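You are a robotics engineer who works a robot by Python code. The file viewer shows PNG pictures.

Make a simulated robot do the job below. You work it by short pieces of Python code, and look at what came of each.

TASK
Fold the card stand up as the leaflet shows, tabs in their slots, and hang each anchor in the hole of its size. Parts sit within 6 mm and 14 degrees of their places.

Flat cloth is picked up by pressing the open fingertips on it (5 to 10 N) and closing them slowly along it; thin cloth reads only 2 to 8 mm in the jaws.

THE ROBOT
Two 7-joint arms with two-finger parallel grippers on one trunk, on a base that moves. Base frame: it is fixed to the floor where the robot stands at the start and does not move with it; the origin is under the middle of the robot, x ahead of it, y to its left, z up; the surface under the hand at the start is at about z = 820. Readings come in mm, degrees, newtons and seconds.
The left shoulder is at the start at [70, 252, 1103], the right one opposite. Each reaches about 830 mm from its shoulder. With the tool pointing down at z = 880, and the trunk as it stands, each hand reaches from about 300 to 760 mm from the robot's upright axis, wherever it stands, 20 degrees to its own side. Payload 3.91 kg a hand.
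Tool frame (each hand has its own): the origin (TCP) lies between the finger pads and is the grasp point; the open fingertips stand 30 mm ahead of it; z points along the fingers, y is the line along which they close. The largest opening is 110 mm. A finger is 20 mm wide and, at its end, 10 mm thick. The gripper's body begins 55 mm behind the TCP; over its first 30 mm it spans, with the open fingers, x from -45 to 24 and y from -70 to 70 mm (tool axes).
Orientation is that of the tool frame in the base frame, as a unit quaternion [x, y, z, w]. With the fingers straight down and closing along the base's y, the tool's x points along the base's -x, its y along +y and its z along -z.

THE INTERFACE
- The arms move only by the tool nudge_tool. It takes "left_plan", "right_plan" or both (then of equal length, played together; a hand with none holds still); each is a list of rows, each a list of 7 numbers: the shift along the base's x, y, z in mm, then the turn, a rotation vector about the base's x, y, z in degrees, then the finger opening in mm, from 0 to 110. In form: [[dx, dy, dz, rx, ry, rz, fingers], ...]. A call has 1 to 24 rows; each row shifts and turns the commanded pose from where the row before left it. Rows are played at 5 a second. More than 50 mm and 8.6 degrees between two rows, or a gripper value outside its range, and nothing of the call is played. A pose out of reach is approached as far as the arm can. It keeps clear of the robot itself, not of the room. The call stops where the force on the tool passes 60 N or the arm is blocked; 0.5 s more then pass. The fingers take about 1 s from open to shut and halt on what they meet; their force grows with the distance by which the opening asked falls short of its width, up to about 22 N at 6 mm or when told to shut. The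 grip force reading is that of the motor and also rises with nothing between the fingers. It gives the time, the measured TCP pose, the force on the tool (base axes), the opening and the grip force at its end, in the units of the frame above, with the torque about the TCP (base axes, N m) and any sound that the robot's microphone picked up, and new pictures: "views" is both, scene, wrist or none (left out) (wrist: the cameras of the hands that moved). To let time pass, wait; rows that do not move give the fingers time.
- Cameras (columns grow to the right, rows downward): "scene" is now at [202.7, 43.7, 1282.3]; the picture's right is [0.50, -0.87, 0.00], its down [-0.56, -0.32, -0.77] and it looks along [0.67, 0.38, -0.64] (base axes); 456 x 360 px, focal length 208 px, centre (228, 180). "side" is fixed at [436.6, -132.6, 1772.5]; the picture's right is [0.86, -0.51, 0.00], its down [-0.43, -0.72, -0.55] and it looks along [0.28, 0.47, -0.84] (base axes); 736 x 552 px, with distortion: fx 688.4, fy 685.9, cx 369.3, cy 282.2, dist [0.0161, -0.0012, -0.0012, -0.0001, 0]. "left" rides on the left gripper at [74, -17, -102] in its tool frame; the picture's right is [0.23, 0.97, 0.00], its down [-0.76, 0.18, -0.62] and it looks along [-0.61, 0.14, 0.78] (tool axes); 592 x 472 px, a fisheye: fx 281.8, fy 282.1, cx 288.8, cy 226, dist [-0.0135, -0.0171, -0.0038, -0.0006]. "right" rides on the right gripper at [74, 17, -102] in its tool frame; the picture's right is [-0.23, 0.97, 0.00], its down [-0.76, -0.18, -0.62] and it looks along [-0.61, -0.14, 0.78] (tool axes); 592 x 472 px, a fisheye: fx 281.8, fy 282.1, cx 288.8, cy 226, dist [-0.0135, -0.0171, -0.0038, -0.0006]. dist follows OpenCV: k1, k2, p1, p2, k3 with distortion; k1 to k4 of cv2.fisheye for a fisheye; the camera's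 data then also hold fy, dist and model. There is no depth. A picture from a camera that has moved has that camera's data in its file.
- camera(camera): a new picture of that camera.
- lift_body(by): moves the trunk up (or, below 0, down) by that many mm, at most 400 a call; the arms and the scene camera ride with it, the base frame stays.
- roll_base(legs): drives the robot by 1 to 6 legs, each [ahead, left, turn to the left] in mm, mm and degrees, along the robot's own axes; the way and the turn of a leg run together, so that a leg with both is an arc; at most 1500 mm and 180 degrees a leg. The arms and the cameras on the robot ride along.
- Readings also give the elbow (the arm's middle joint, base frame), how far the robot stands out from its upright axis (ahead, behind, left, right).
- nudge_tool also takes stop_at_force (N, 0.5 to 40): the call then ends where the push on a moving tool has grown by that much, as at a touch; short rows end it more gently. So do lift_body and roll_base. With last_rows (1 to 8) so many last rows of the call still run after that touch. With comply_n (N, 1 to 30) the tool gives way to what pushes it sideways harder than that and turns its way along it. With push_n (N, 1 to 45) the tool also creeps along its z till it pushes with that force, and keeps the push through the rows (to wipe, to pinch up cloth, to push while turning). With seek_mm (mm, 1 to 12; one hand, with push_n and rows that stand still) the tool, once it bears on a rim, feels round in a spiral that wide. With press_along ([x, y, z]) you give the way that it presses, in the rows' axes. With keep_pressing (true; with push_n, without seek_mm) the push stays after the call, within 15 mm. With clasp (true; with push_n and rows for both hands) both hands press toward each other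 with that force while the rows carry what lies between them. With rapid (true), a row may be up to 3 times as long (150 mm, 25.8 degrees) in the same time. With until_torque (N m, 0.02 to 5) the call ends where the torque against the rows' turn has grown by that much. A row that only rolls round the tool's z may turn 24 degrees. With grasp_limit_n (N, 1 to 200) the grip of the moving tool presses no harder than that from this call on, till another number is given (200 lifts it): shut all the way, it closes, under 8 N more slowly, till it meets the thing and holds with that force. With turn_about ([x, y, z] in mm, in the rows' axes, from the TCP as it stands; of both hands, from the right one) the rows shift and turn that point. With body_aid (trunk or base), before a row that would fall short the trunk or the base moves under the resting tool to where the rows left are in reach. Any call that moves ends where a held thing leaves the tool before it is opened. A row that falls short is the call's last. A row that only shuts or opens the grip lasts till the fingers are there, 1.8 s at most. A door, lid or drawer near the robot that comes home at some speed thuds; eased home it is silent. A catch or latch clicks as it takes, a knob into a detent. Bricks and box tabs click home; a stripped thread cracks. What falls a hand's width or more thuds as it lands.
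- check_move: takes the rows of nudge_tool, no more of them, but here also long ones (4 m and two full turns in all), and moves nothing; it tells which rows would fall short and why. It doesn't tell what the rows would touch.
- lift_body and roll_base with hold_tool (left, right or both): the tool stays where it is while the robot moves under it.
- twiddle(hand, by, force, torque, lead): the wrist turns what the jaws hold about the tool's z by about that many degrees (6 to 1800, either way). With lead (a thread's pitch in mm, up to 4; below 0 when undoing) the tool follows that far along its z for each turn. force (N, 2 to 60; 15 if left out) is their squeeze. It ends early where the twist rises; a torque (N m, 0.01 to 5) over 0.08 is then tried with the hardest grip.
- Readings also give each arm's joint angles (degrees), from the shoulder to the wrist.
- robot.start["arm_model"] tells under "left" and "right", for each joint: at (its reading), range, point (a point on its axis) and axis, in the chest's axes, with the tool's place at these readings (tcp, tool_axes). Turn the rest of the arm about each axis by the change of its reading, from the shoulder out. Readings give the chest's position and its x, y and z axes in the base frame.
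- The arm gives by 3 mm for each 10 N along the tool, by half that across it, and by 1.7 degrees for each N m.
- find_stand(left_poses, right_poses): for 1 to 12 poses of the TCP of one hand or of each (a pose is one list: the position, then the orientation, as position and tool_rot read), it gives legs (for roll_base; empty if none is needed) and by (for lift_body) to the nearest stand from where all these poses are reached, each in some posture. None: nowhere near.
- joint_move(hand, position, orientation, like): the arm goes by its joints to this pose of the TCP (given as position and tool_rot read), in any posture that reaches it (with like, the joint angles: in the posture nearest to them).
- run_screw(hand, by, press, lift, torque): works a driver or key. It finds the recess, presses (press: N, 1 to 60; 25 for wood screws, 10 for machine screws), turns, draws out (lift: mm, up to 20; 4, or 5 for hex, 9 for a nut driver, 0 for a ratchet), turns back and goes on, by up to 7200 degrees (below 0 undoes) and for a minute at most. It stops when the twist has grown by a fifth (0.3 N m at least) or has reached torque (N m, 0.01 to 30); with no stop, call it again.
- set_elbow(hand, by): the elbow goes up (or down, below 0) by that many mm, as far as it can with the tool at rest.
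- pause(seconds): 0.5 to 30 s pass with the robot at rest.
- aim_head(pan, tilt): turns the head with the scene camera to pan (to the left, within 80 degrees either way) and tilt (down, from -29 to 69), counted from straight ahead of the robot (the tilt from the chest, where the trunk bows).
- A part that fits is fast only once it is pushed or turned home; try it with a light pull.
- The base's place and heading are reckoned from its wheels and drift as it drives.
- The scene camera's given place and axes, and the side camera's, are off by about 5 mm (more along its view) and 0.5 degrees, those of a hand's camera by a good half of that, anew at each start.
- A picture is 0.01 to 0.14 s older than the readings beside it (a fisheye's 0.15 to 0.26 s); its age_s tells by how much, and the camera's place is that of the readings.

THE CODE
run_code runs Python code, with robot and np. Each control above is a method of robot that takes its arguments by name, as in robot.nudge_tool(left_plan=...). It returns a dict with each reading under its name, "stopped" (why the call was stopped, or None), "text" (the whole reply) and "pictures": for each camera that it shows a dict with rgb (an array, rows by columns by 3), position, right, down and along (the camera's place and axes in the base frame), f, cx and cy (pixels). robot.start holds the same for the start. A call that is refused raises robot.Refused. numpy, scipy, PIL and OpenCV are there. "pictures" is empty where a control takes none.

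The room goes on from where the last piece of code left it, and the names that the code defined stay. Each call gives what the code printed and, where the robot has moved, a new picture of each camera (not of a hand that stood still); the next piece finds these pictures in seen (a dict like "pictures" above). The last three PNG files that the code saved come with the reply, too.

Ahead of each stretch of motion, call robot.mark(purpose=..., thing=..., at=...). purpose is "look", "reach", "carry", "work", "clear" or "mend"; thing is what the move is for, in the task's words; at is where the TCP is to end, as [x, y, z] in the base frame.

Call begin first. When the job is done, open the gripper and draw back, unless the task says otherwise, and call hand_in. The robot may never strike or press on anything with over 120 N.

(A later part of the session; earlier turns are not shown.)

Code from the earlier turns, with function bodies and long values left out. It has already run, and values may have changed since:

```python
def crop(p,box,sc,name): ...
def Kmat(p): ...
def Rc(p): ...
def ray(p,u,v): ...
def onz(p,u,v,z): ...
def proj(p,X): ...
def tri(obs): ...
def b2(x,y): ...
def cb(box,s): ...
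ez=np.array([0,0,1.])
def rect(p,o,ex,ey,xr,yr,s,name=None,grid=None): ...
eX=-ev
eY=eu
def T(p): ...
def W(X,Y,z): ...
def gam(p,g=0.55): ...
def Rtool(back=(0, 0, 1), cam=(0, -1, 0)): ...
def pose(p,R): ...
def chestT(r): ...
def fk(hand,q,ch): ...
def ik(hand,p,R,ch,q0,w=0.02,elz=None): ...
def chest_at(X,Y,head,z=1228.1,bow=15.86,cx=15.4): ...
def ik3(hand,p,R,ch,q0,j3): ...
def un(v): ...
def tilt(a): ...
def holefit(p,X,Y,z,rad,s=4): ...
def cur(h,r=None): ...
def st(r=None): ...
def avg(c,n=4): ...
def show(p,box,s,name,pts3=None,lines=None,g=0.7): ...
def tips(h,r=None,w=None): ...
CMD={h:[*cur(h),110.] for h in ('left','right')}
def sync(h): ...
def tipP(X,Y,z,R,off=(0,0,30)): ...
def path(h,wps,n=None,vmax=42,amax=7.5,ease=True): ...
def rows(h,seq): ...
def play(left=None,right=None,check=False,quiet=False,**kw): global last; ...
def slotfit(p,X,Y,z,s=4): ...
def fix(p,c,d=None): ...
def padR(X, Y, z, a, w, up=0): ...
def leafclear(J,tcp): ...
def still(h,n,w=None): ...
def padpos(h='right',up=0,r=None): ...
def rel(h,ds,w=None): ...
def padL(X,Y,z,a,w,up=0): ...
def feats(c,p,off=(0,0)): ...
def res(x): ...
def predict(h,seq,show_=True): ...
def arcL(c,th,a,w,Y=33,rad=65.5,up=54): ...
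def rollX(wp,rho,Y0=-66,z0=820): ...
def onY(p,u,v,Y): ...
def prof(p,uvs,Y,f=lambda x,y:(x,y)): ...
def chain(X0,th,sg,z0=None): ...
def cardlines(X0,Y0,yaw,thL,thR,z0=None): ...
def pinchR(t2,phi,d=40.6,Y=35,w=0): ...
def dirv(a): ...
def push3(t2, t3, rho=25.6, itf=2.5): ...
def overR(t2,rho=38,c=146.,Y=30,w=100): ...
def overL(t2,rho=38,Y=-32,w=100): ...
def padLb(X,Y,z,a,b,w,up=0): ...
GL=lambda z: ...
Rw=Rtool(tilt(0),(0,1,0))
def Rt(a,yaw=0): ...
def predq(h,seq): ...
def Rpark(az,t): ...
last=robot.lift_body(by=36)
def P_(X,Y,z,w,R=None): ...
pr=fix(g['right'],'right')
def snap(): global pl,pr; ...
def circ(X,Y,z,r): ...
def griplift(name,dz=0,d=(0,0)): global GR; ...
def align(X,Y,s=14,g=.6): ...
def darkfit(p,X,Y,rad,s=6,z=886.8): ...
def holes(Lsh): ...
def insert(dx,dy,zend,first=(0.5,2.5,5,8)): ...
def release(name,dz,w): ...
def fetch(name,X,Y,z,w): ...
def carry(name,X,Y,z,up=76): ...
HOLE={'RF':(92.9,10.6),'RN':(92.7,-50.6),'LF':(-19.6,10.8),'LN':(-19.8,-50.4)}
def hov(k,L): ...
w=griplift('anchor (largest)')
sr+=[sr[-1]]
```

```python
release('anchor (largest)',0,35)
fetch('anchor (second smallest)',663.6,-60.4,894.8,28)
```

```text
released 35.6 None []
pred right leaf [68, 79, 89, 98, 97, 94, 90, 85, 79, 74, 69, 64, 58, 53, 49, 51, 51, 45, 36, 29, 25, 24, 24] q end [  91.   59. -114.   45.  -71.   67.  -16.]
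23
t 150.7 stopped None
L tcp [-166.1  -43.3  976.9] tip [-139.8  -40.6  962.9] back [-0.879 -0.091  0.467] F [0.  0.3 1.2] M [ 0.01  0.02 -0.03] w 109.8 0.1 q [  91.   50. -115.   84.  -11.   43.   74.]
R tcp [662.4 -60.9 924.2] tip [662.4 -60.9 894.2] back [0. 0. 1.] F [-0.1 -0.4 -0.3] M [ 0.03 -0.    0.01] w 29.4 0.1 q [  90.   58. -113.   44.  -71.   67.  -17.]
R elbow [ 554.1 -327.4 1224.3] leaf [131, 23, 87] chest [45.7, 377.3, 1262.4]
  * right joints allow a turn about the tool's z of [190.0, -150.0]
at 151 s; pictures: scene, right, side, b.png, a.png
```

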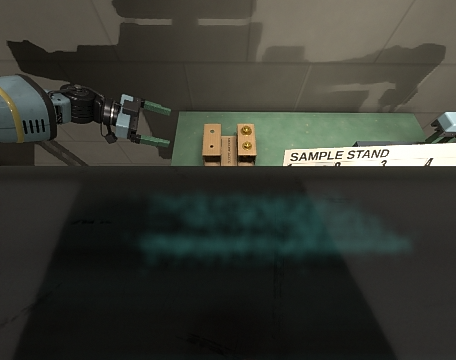

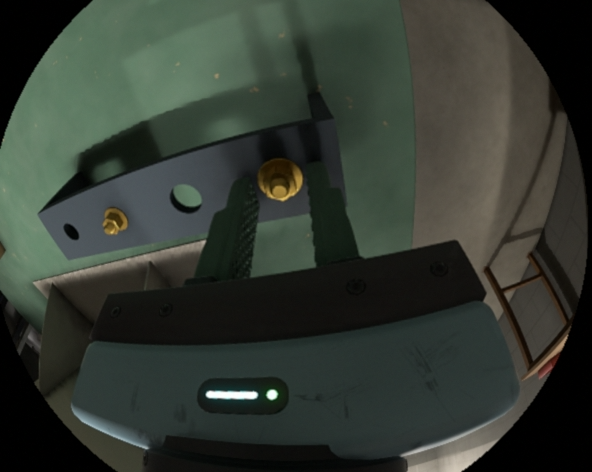

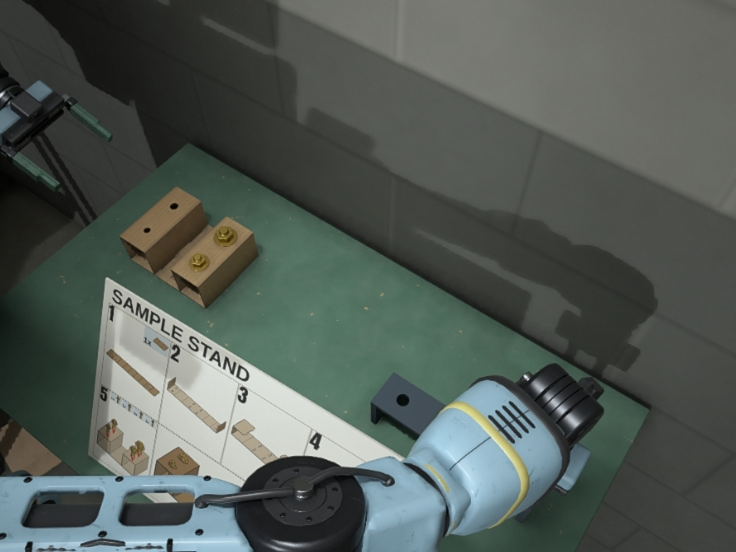

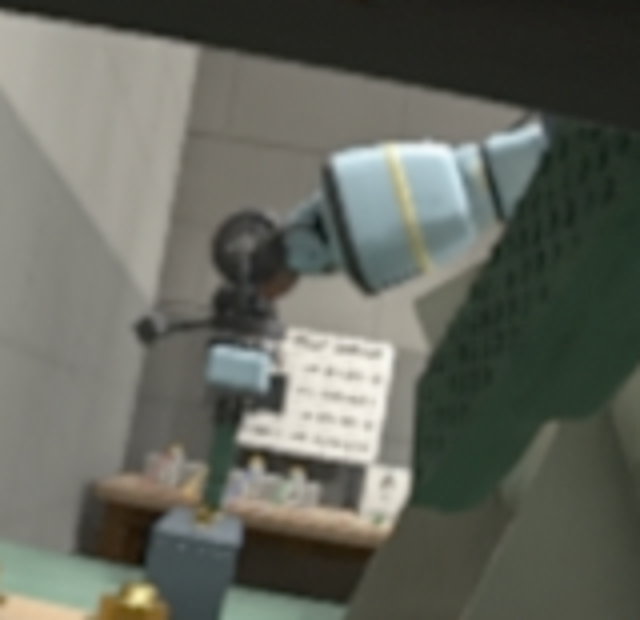

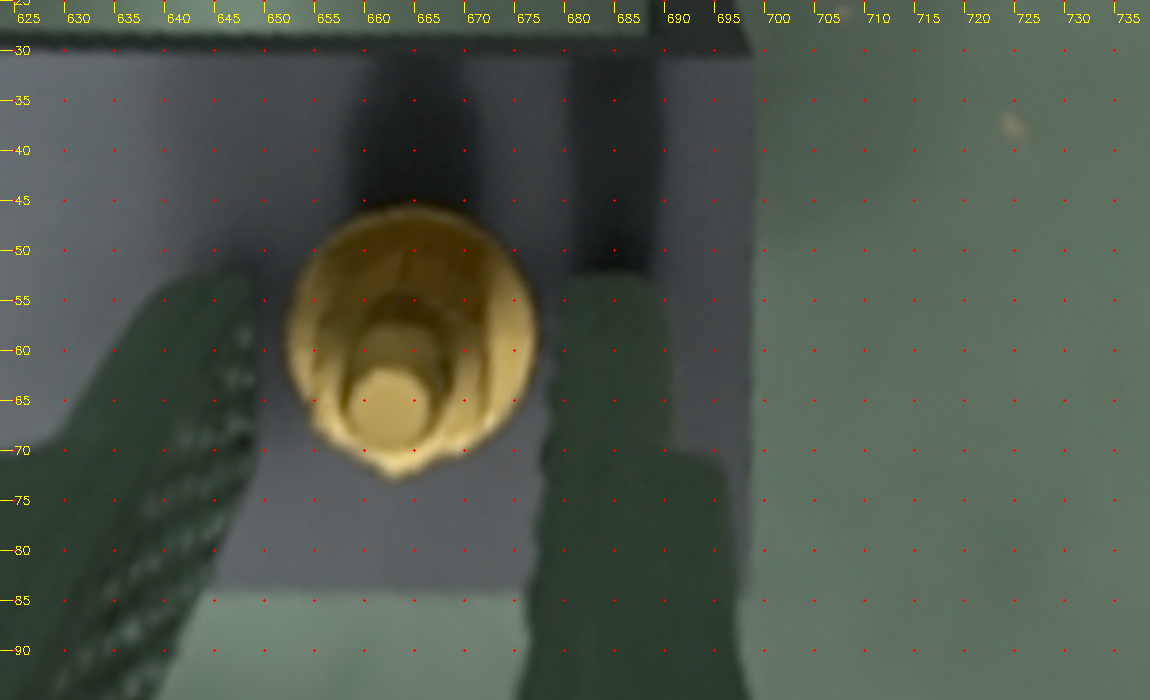

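```python
def carry(name,X,Y,z,up=74):
    p0=CMD['right'][0]; t=T(p0)
    sr=[[p0+d*ez,Rw,0] for d in (5,18,36,up-16,up)]
    sv=list(CMD['right']); CMD['right']=list(sr[-1]); zc=max(t[2]-30+up+5,z+14)
    sr+=path('right',[P_(t[0]-40,t[1]+2,zc,0),P_((X+t[0])/2,(Y+t[1])/2+8,zc+4,0),P_(X+70,Y-2,zc,0),P_(X,Y,z+12,0)],vmax=47); CMD['right']=sv
    s2=[P_(X,Y,z+3,0)]+[P_(X,Y,z,0)]*2
    c=predict('right',sr+s2); print(len(sr))
    assert play(right=sr,check=True)
    robot.mark(purpose='carry',thing=name,at=list(map(float,tipP(X,Y,891,Rw))))
    if len(sr)<=21: play(right=sr+s2)
    else:
        play(right=sr,quiet=True); assert not last['stopped'],last['stopped']; play(right=s2)
    snap()
HOLE={'RF':(92.4,13),'RN':(92.4,-48),'LF':(-19.3,13),'LN':(-19.4,-48)}
w=griplift('anchor (second smallest)')
if 13<w<18.5: carry('anchor (second smallest)',-20,12,949); hov('LF',55)
```

```text
t 151.5 stopped None
L tcp [-166.1  -43.5  976.8] tip [-139.7  -40.7  962.8] back [-0.879 -0.091  0.467] F [ 1.1 -0.5  0.6] M [-0.    0.02  0.03] w 109.8 0.0 q [  91.   50. -115.   84.  -11.   43.   74.]
R tcp [663.4 -59.3 923.7] tip [663.4 -59.3 893.7] back [0. 0. 1.] F [-0.4 -0.1 -1.3] M [-0.02 -0.01  0.01] w 15.8 22.5 q [  90.   58. -113.   44.  -71.   67.  -17.]
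R elbow [ 553.8 -327.1 1223.9] leaf [130, 23, 87] chest [45.6, 377.2, 1262.4]
  * left_mean force [0.16, 0.0, 0.03]
  * right_mean force [0.28, -0.03, -0.04]
  * right joints allow a turn about the tool's z of [190.0, -150.0]
pred right leaf [28, 37, 49, 65, 76, 75, 62, 57, 64, 72, 80, 85, 89, 95, 100, 105, 110, 114, 117, 111, 103, 91, 84, 78, 77, 77] q end [  94.  -11. -109.   39.  -77.   77.   50.]
23
check: every row is in reach
t 157.3 stopped None
L tcp [-165.9  -43.4  977. ] tip [-139.6  -40.7  963. ] back [-0.879 -0.091  0.467] F [ 0.1  0.3 -0.2] M [ 0.01 -0.03 -0.02] w 109.8 0.1 q [  91.   50. -115.   84.  -11.   43.   74.]
R tcp [-20.8  13.5 978.6] tip [-20.8  13.6 948.6] back [ 0.002 -0.002  1.   ] F [-0.3 -1.2 -0.8] M [-0.01 -0.02 -0.03] w 15.8 22.1 q [  94.  -11. -108.   39.  -78.   77.   50.]
R elbow [ 191.1 -204.3 1232.9] leaf [76, 74, 204] chest [46.5, 377.5, 1261.8]
  * right joints allow a turn about the tool's z of [120.0, -220.0]
{'RF': (array([88.2, 12.3]), 0.36), 'RN': (array([ 86.1, -43.2]), 0.44), 'LF': (array([-20.6,  13.2]), 0.55), 'LN': (array([-19.1, -45.5]), 0.39)} axis end [-20.9  13.7 893.6]
at 157 s; pictures: scene, right, side, al.png, a.png
```

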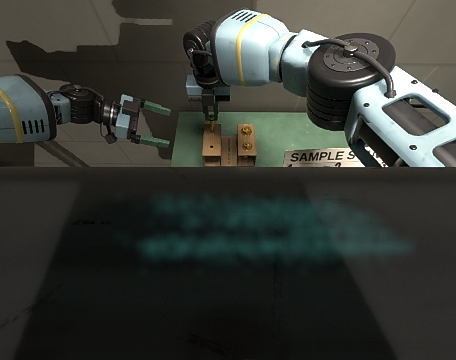

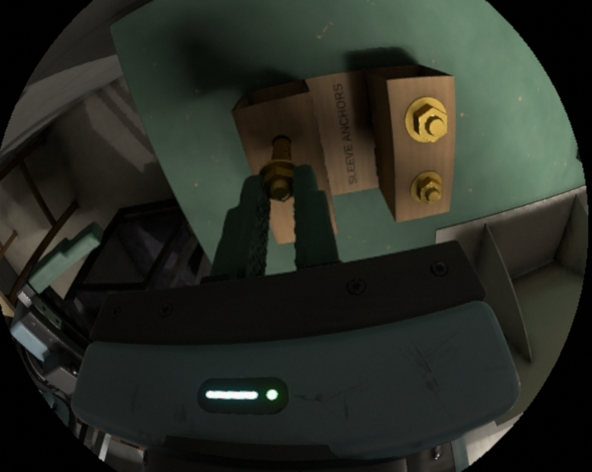

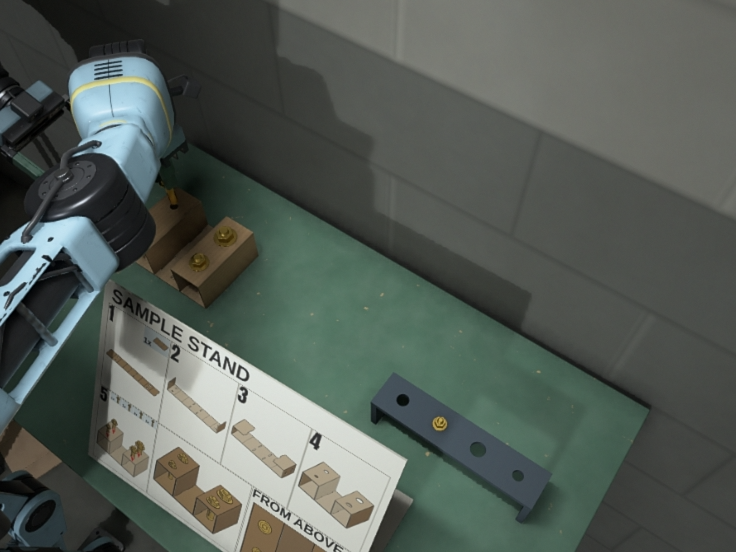

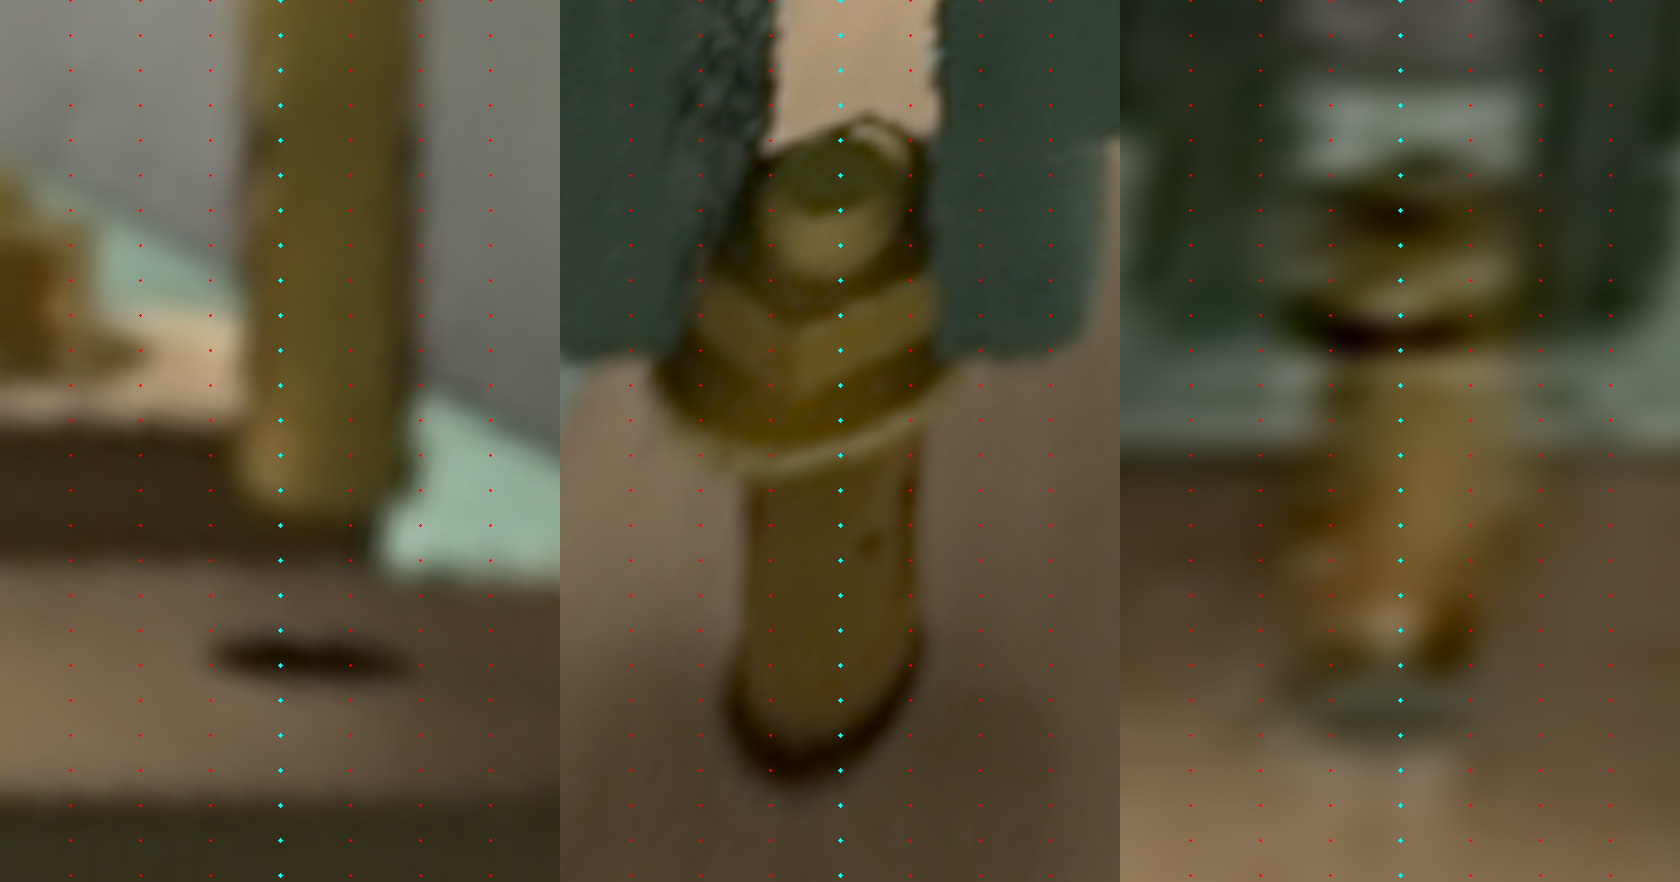

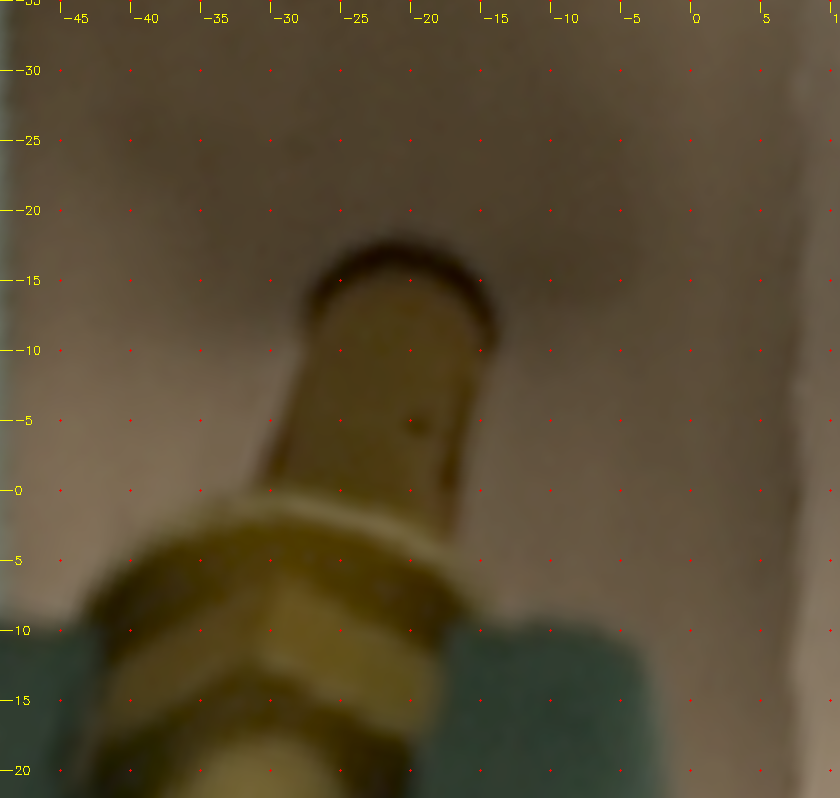

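```python
sr=rel('right',[(-.5,-1.4,-5.5),(-.5,-1.4,-7.5)]); sr+=[sr[-1]]
play(right=sr); snap(); hov('LF',51.5)
```

```text
t 158.1 stopped None
L tcp [-166.1  -43.3  976.8] tip [-139.8  -40.6  962.8] back [-0.879 -0.091  0.467] F [ 1.  -1.1  0.1] M [-0.   -0.01 -0.02] w 109.8 0.0 q [  91.   50. -115.   84.  -11.   43.   74.]
R tcp [-21.8  10.5 971.2] tip [-21.8  10.5 941.2] back [0. 0. 1.] F [-0.   0.7 -0.8] M [ 0.   -0.02  0.02] w 15.8 21.2 q [  93.  -12. -108.   39.  -79.   76.   50.]
R elbow [ 189.3 -205.1 1228.2] leaf [72, 70, 204] chest [46.5, 377.7, 1261.7]
  * right joints allow a turn about the tool's z of [120.0, -220.0]
{'RF': (array([87.9, 12.5]), 0.38), 'RN': (array([ 83.6, -44.5]), 0.54), 'LF': (array([-13. ,  15.3]), 0.58), 'LN': (array([-20.2, -51.2]), 0.39)} axis end [-21.8  10.5 889.7]
at 158 s; pictures: scene, right, side, al.png, a.png
```

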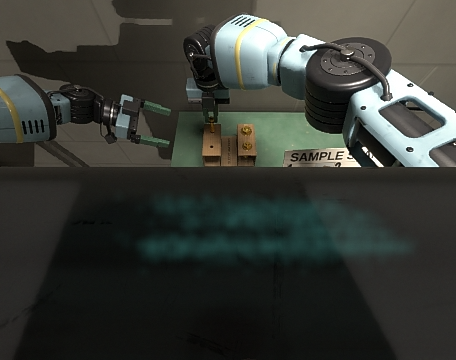

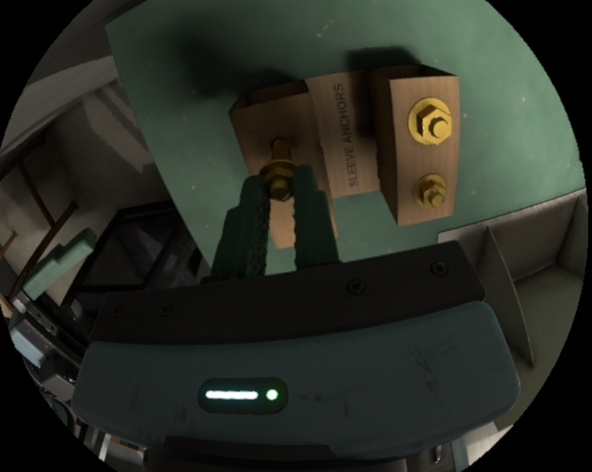

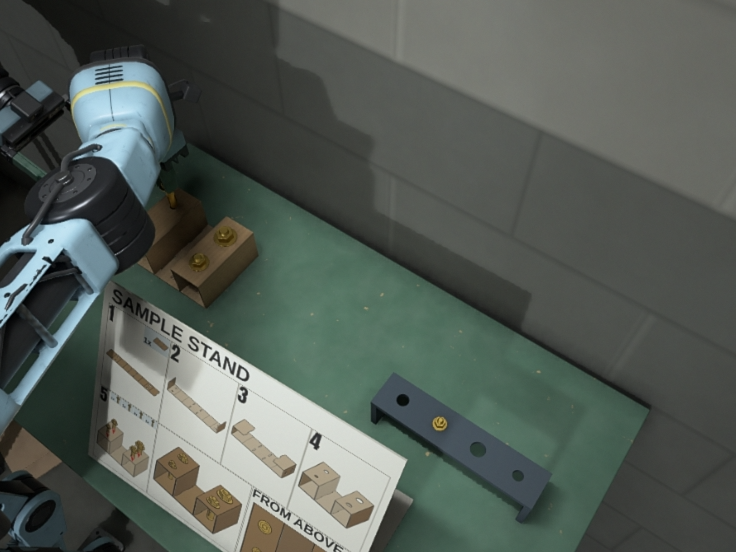

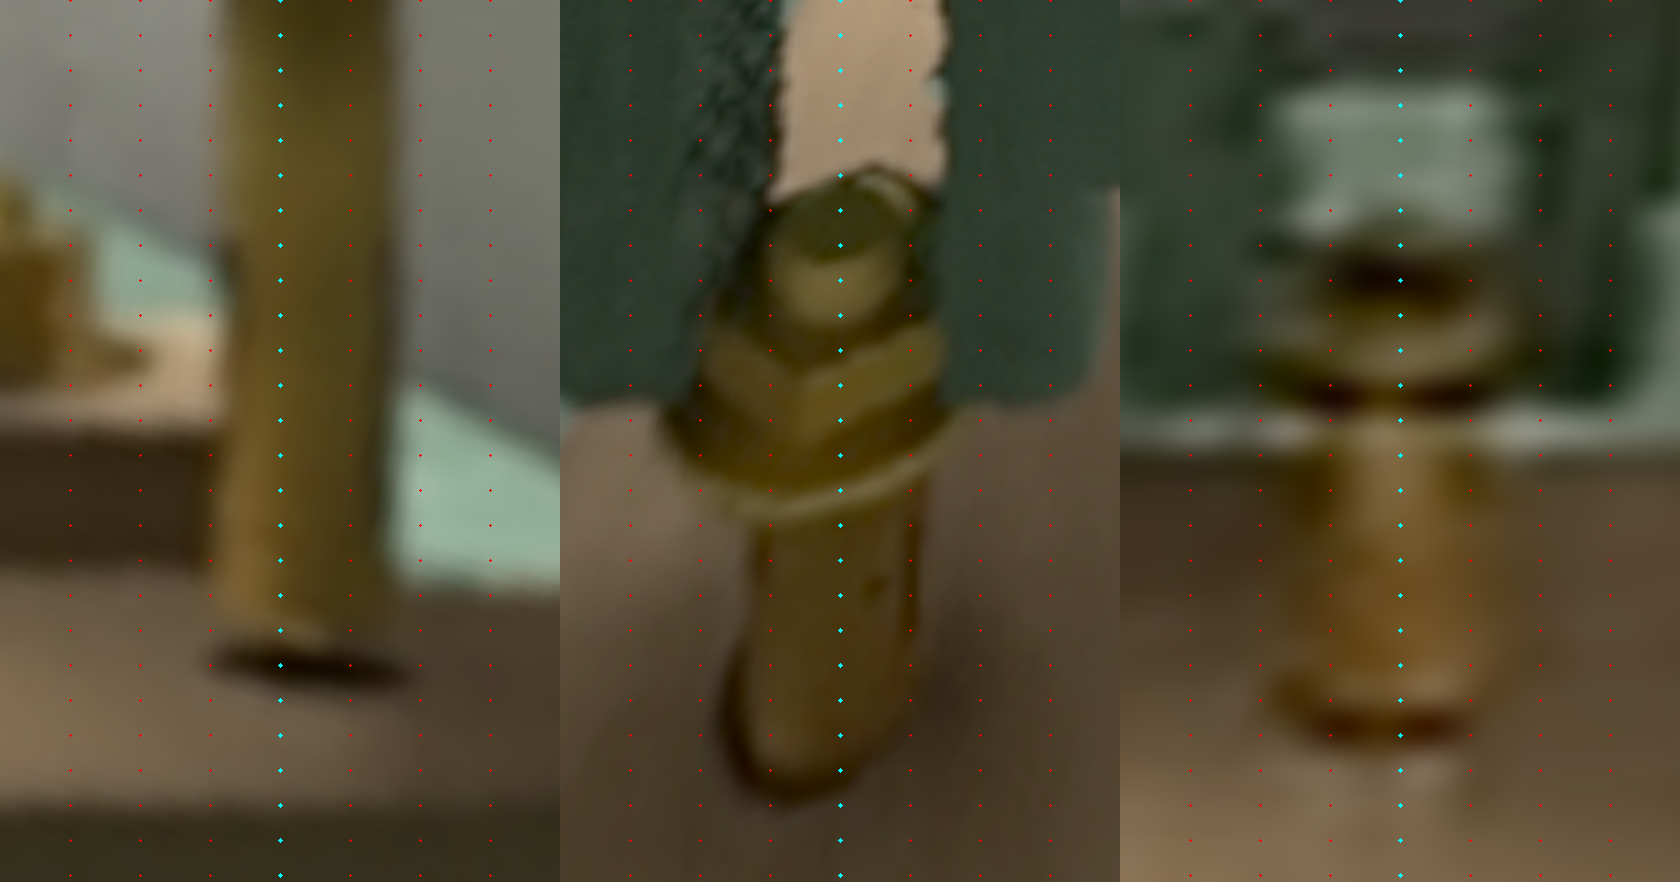

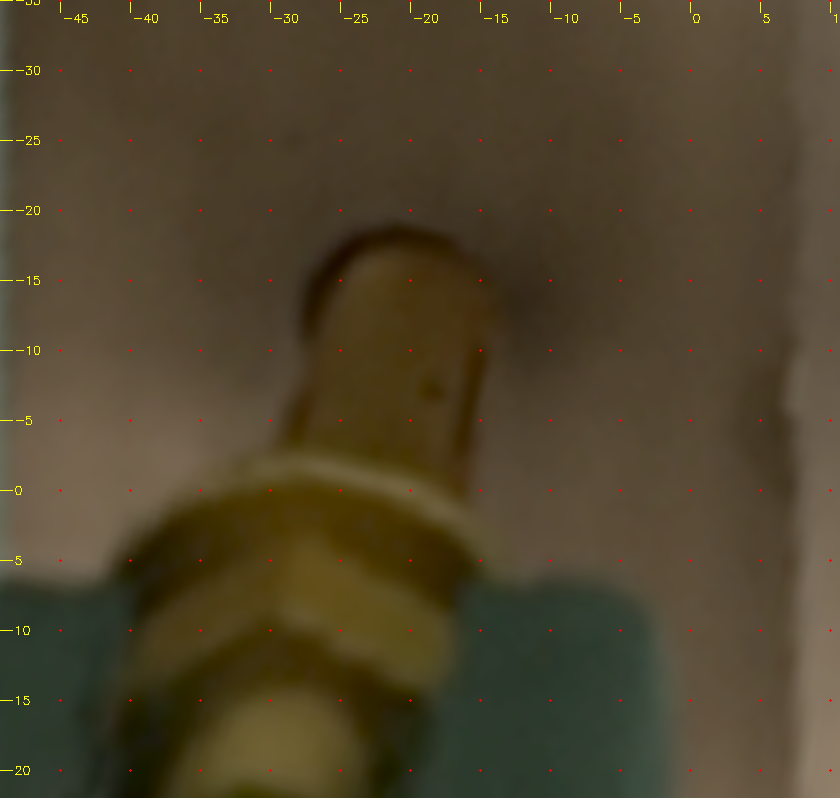

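```python
insert(-.9,0,890,first=(0.3,2,4.5,8))
```

```text
t 161.5 stopped None
L tcp [-166.   -43.4  976.9] tip [-139.7  -40.6  962.9] back [-0.879 -0.091  0.467] F [ 0.5 -0.3 -0.5] M [-0.01  0.   -0.02] w 109.8 0.1 q [  91.   50. -115.   84.  -11.   43.   74.]
R tcp [-22.9  10.3 921.2] tip [-22.9  10.3 891.2] back [0. 0. 1.] F [ 0.4  0.7 -0.9] M [ 0.05  0.02 -0.03] w 15.8 22.3 q [  87.  -15. -110.   30.  -80.   73.   46.]
R elbow [ 169.2 -217.2 1194.5] leaf [39, 37, 204] chest [46.5, 377.6, 1261.8]
  * left_mean force [-0.34, 0.06, -0.05]
  * right_mean force [0.32, -0.48, -0.95]
  * right joints allow a turn about the tool's z of [120.0, -210.0]
at 162 s; pictures: scene, right, side, c.png, b.png
```

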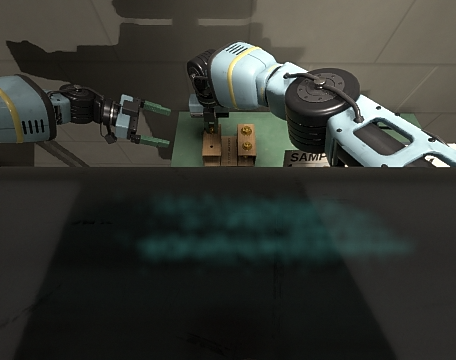

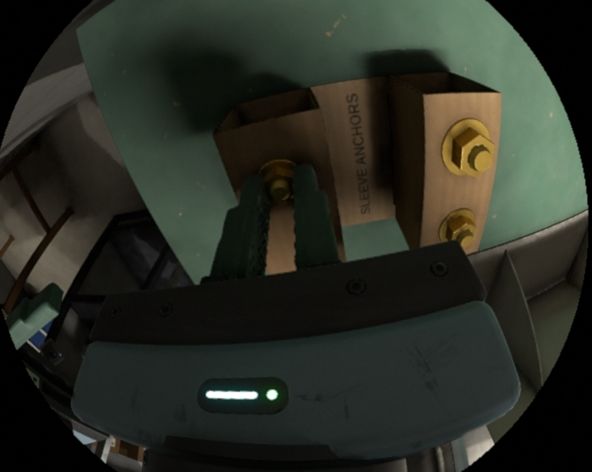

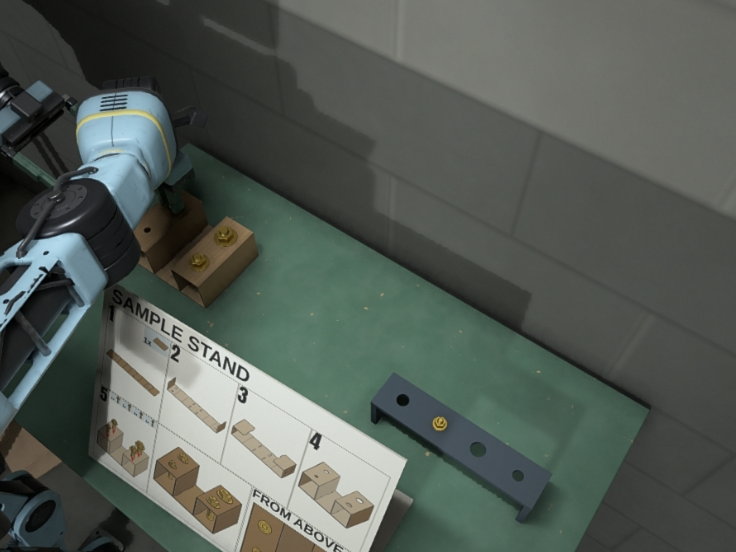

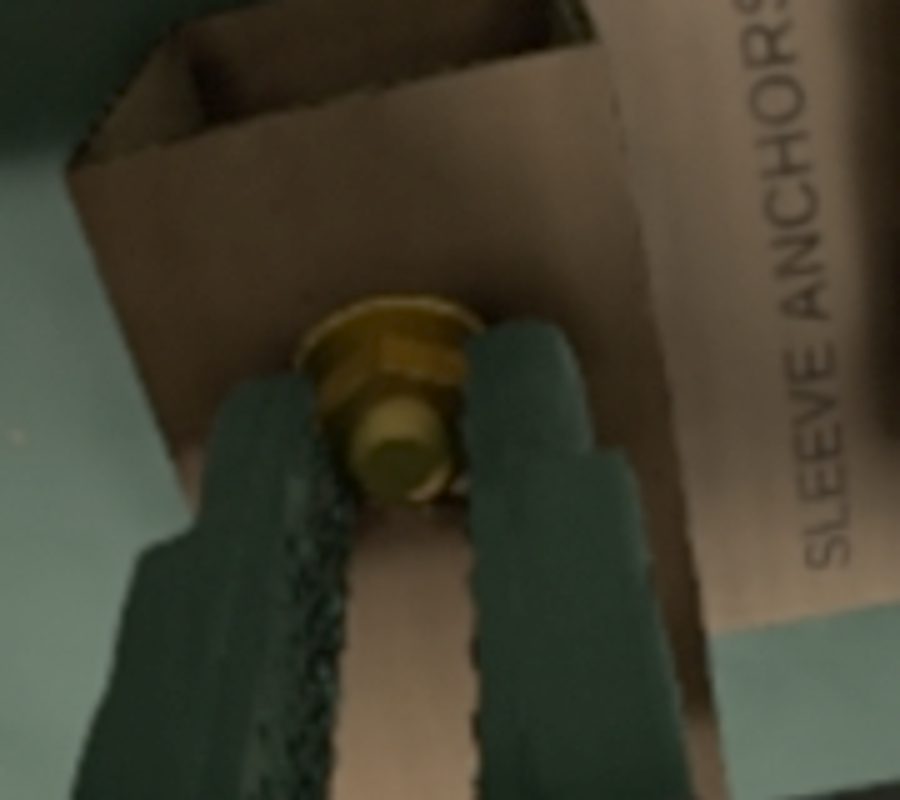

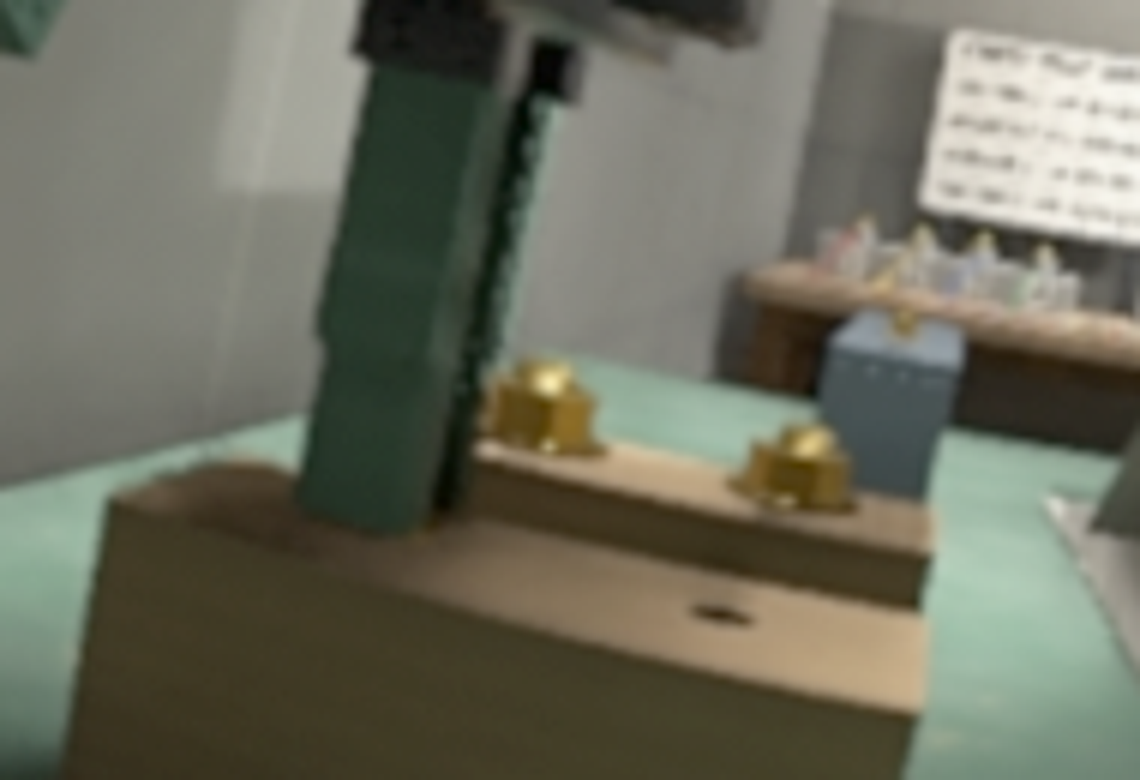

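```python
release('anchor (second smallest)',0,26)
fetch('anchor (smallest)',544.1,-59.2,894.2,26)
```

```text
released 25.6 None []
pred right leaf [42, 54, 66, 80, 90, 98, 99, 95, 90, 85, 78, 72, 66, 59, 53, 47, 39, 29, 20, 13, 8, 7, 7] q end [  97.   61. -117.   73.  -82.   64.   10.]
23
t 166.9 stopped None
L tcp [-166.   -43.4  977. ] tip [-139.7  -40.6  963. ] back [-0.879 -0.091  0.468] F [-0.1 -0.9  0.1] M [-0.   -0.01  0.  ] w 109.8 0.1 q [  91.   50. -115.   84.  -11.   43.   74.]
R tcp [543.2 -59.5 924. ] tip [543.2 -59.5 894. ] back [0. 0. 1.] F [-0.5  0.2 -0.4] M [-0.04 -0.01  0.  ] w 25.6 0.0 q [  98.   61. -118.   74.  -81.   64.   10.]
R elbow [ 564.3 -336.6 1247.1] leaf [154, 9, 53] chest [48.0, 378.3, 1261.5]
  * right joints allow a turn about the tool's z of [160.0, -180.0]
at 167 s; pictures: scene, right, side, b.png, a.png
```

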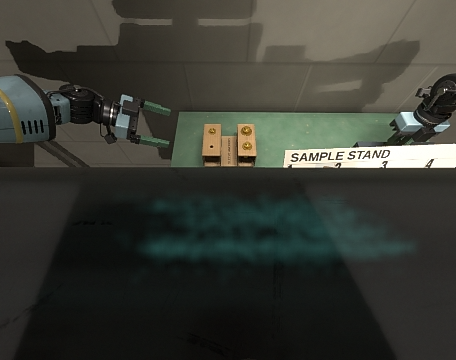

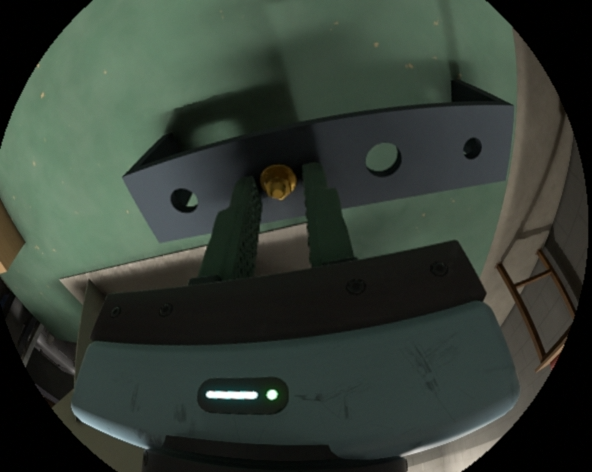

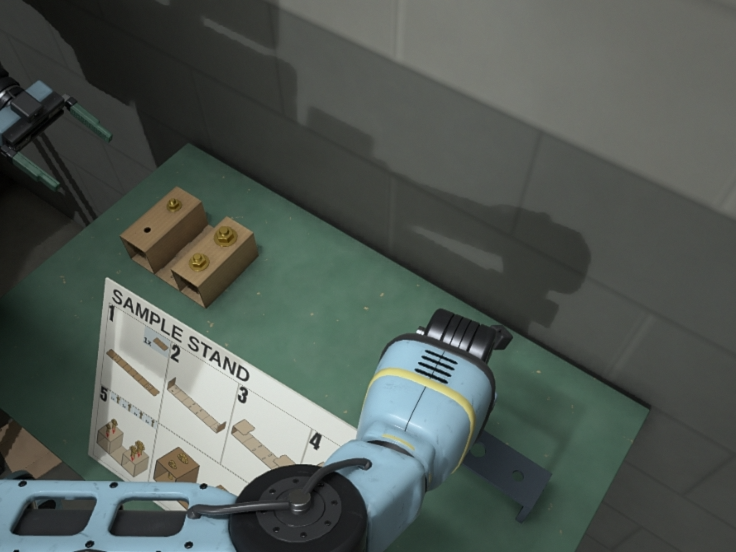

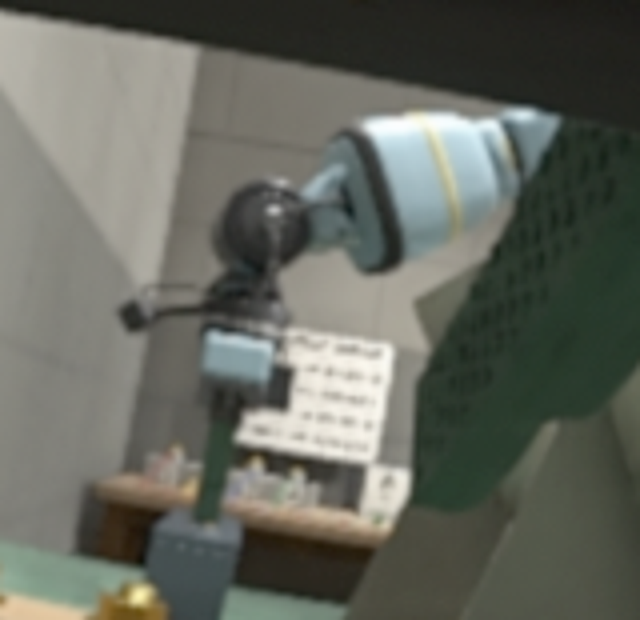

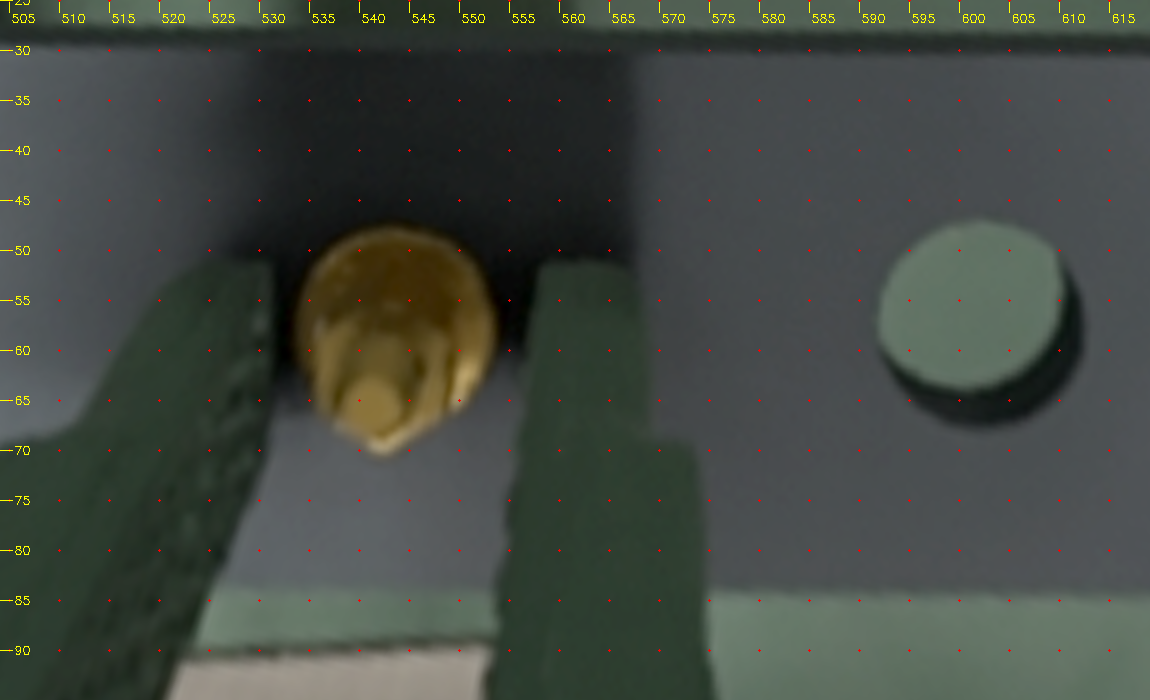

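```python
HOLE['LN']=(-20.5,-49.5)
w=griplift('anchor (smallest)')
if 10<w<15.5: carry('anchor (smallest)',-20.4,-50.2,942,up=68); hov('LN',48.5)
```

```text
t 167.5 stopped None
L tcp [-165.9  -43.4  976.8] tip [-139.6  -40.7  962.8] back [-0.879 -0.091  0.467] F [-0.1 -0.2 -0.4] M [0.   0.   0.02] w 109.8 0.1 q [  91.   50. -115.   84.  -11.   43.   74.]
R tcp [543.3 -59.7 923.8] tip [543.3 -59.7 893.8] back [0. 0. 1.] F [-0.3  0.1 -0.6] M [ 0.03  0.01 -0.01] w 11.8 22.0 q [  98.   61. -118.   74.  -81.   64.   10.]
R elbow [ 564.7 -337.  1247.1] leaf [154, 9, 53] chest [48.1, 378.3, 1261.5]
  * left_mean force [0.29, 0.1, -0.17]
  * right_mean force [0.16, 0.16, -0.32]
  * right joints allow a turn about the tool's z of [160.0, -180.0]
pred right leaf [13, 22, 35, 46, 53, 55, 59, 64, 69, 74, 78, 81, 84, 85, 86, 89, 100, 98, 95, 95, 90, 88, 88] q end [  98.   -3. -110.   65.  -81.   72.   67.]
20
check: every row is in reach
t 172.3 stopped None
L tcp [-166.2  -43.4  976.9] tip [-139.8  -40.7  962.9] back [-0.879 -0.091  0.468] F [ 0.3  0.9 -0.1] M [-0.01  0.01 -0.01] w 109.8 0.1 q [  91.   50. -115.   84.  -11.   43.   74.]
R tcp [-20.9 -48.8 972.2] tip [-20.9 -48.7 942.2] back [-0.    -0.002  1.   ] F [ 0.7 -0.2 -0.3] M [-0.01  0.02  0.  ] w 11.8 22.3 q [  98.   -3. -110.   65.  -81.   72.   67.]
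R elbow [ 237.6 -192.7 1251.7] leaf [95, 88, 160] chest [46.8, 377.5, 1261.7]
  * right joints allow a turn about the tool's z of [110.0, -230.0]
{'RF': (array([88.2, 15.8]), 0.36), 'RN': (array([ 83.6, -48. ]), 0.23), 'LF': (array([-29.6,   2.7]), 0.38), 'LN': (array([-32.3, -49.8]), 0.48)} axis end [-20.8 -48.6 893.7]
at 172 s; pictures: scene, right, side, al.png, a.png
```

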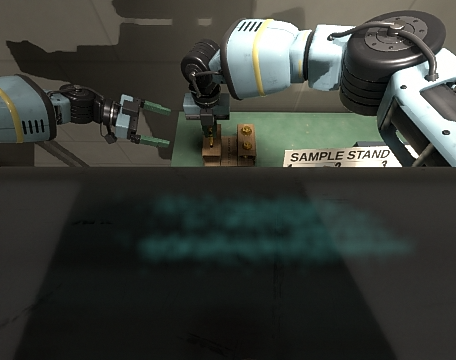

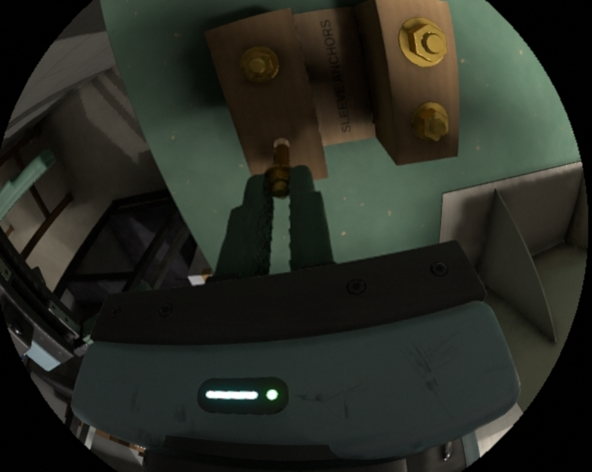

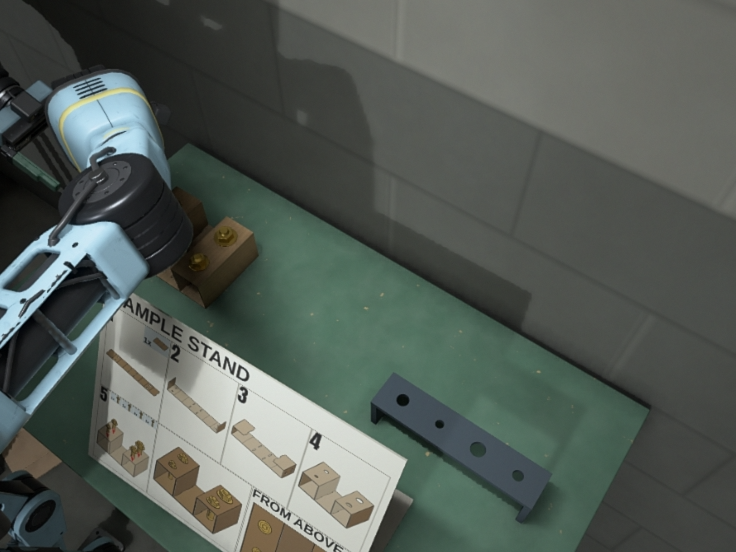

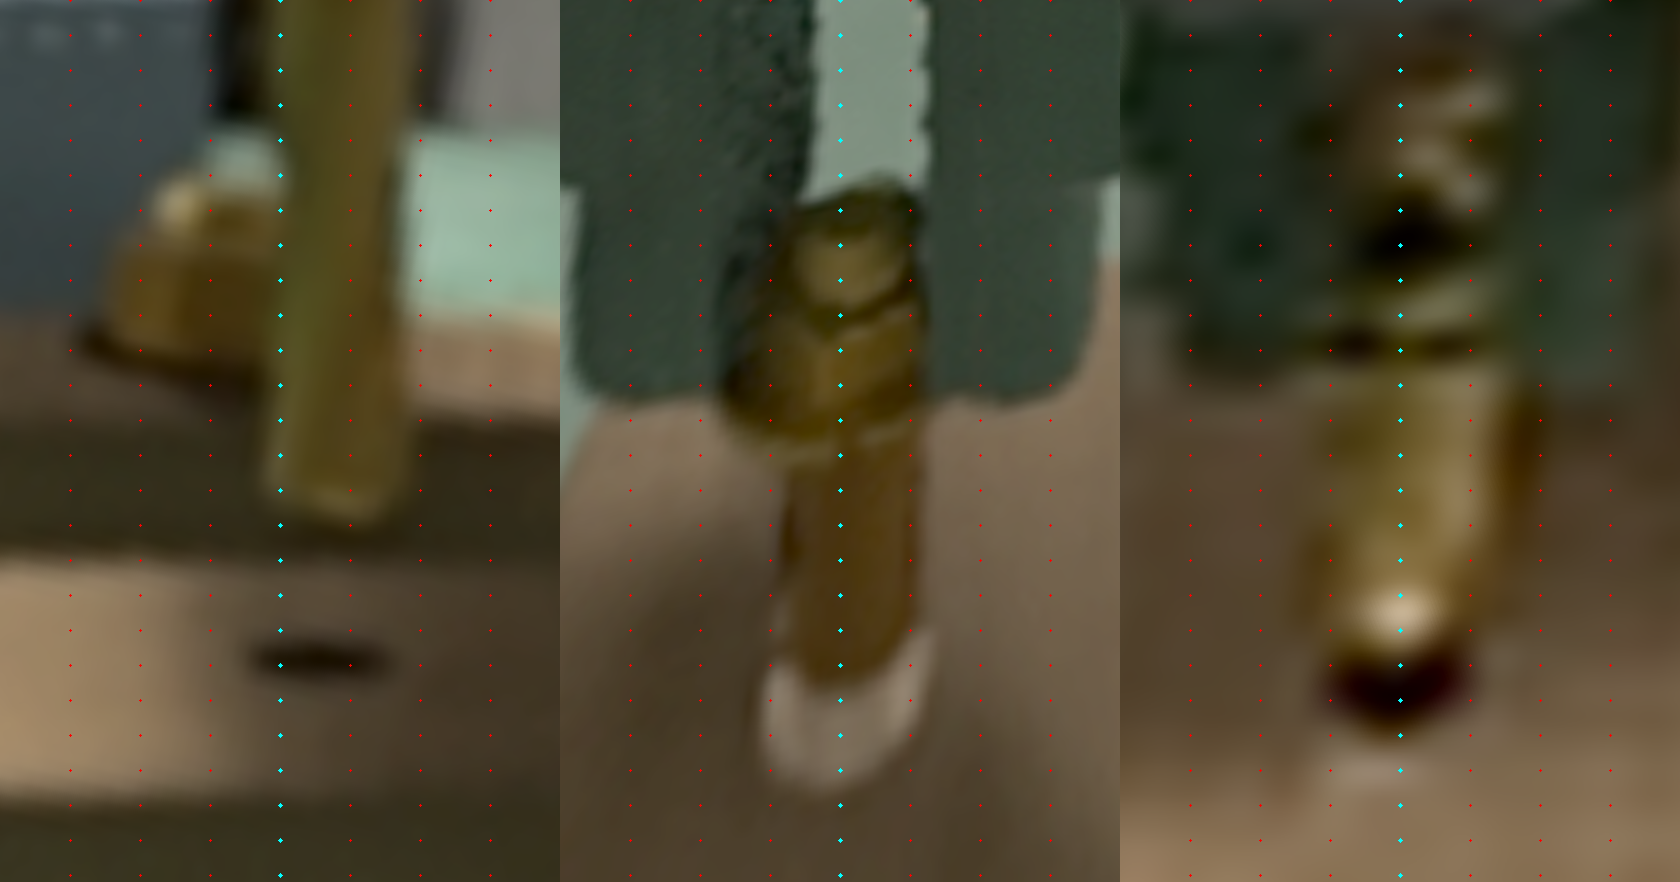

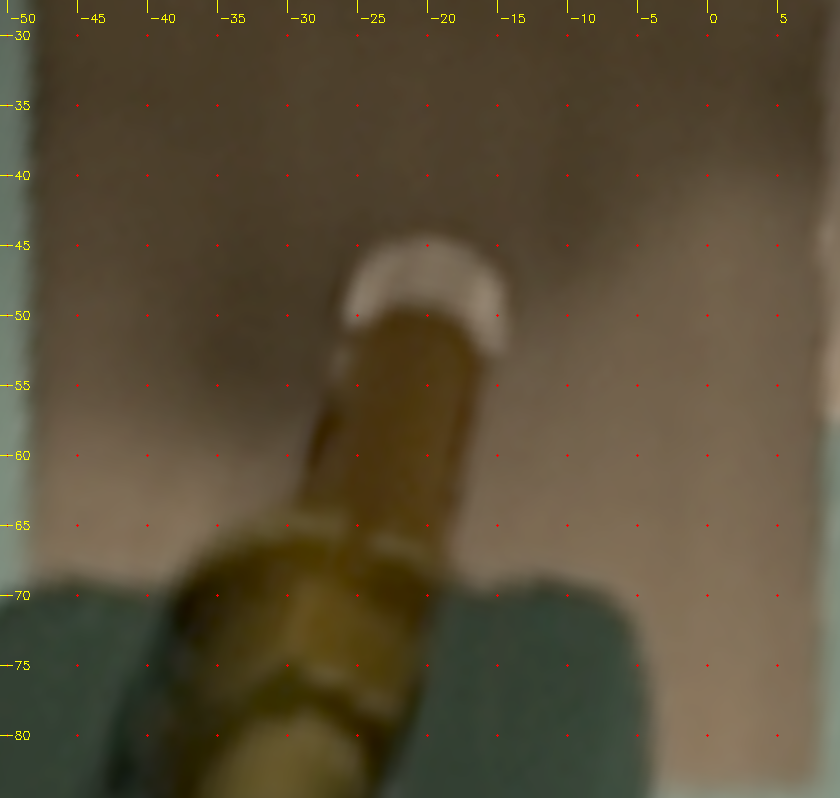

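```python
insert(-.1,-.7,889.5,first=(4,7.5,9.5,11.5,14,17))
```

```text
t 175.9 stopped None
L tcp [-166.   -43.4  976.9] tip [-139.7  -40.6  962.9] back [-0.879 -0.091  0.467] F [ 0.3  0.3 -0.3] M [0.   0.   0.01] w 109.8 0.1 q [  91.   50. -115.   84.  -11.   43.   74.]
R tcp [-20.3 -50.2 919.4] tip [-20.3 -50.2 889.4] back [0. 0. 1.] F [-0.5 -0.1 -0.5] M [-0.02  0.01  0.  ] w 11.8 21.9 q [  92.   -5. -112.   60.  -84.   69.   65.]
R elbow [ 228.3 -196.5 1218.9] leaf [63, 57, 159] chest [46.9, 377.5, 1261.7]
  * left_mean force [0.37, -0.18, -0.1]
  * right_mean force [-0.5, 0.36, -0.25]
  * right joints allow a turn about the tool's z of [110.0, -230.0]
at 176 s; pictures: scene, right, side, c.png, b.png
```

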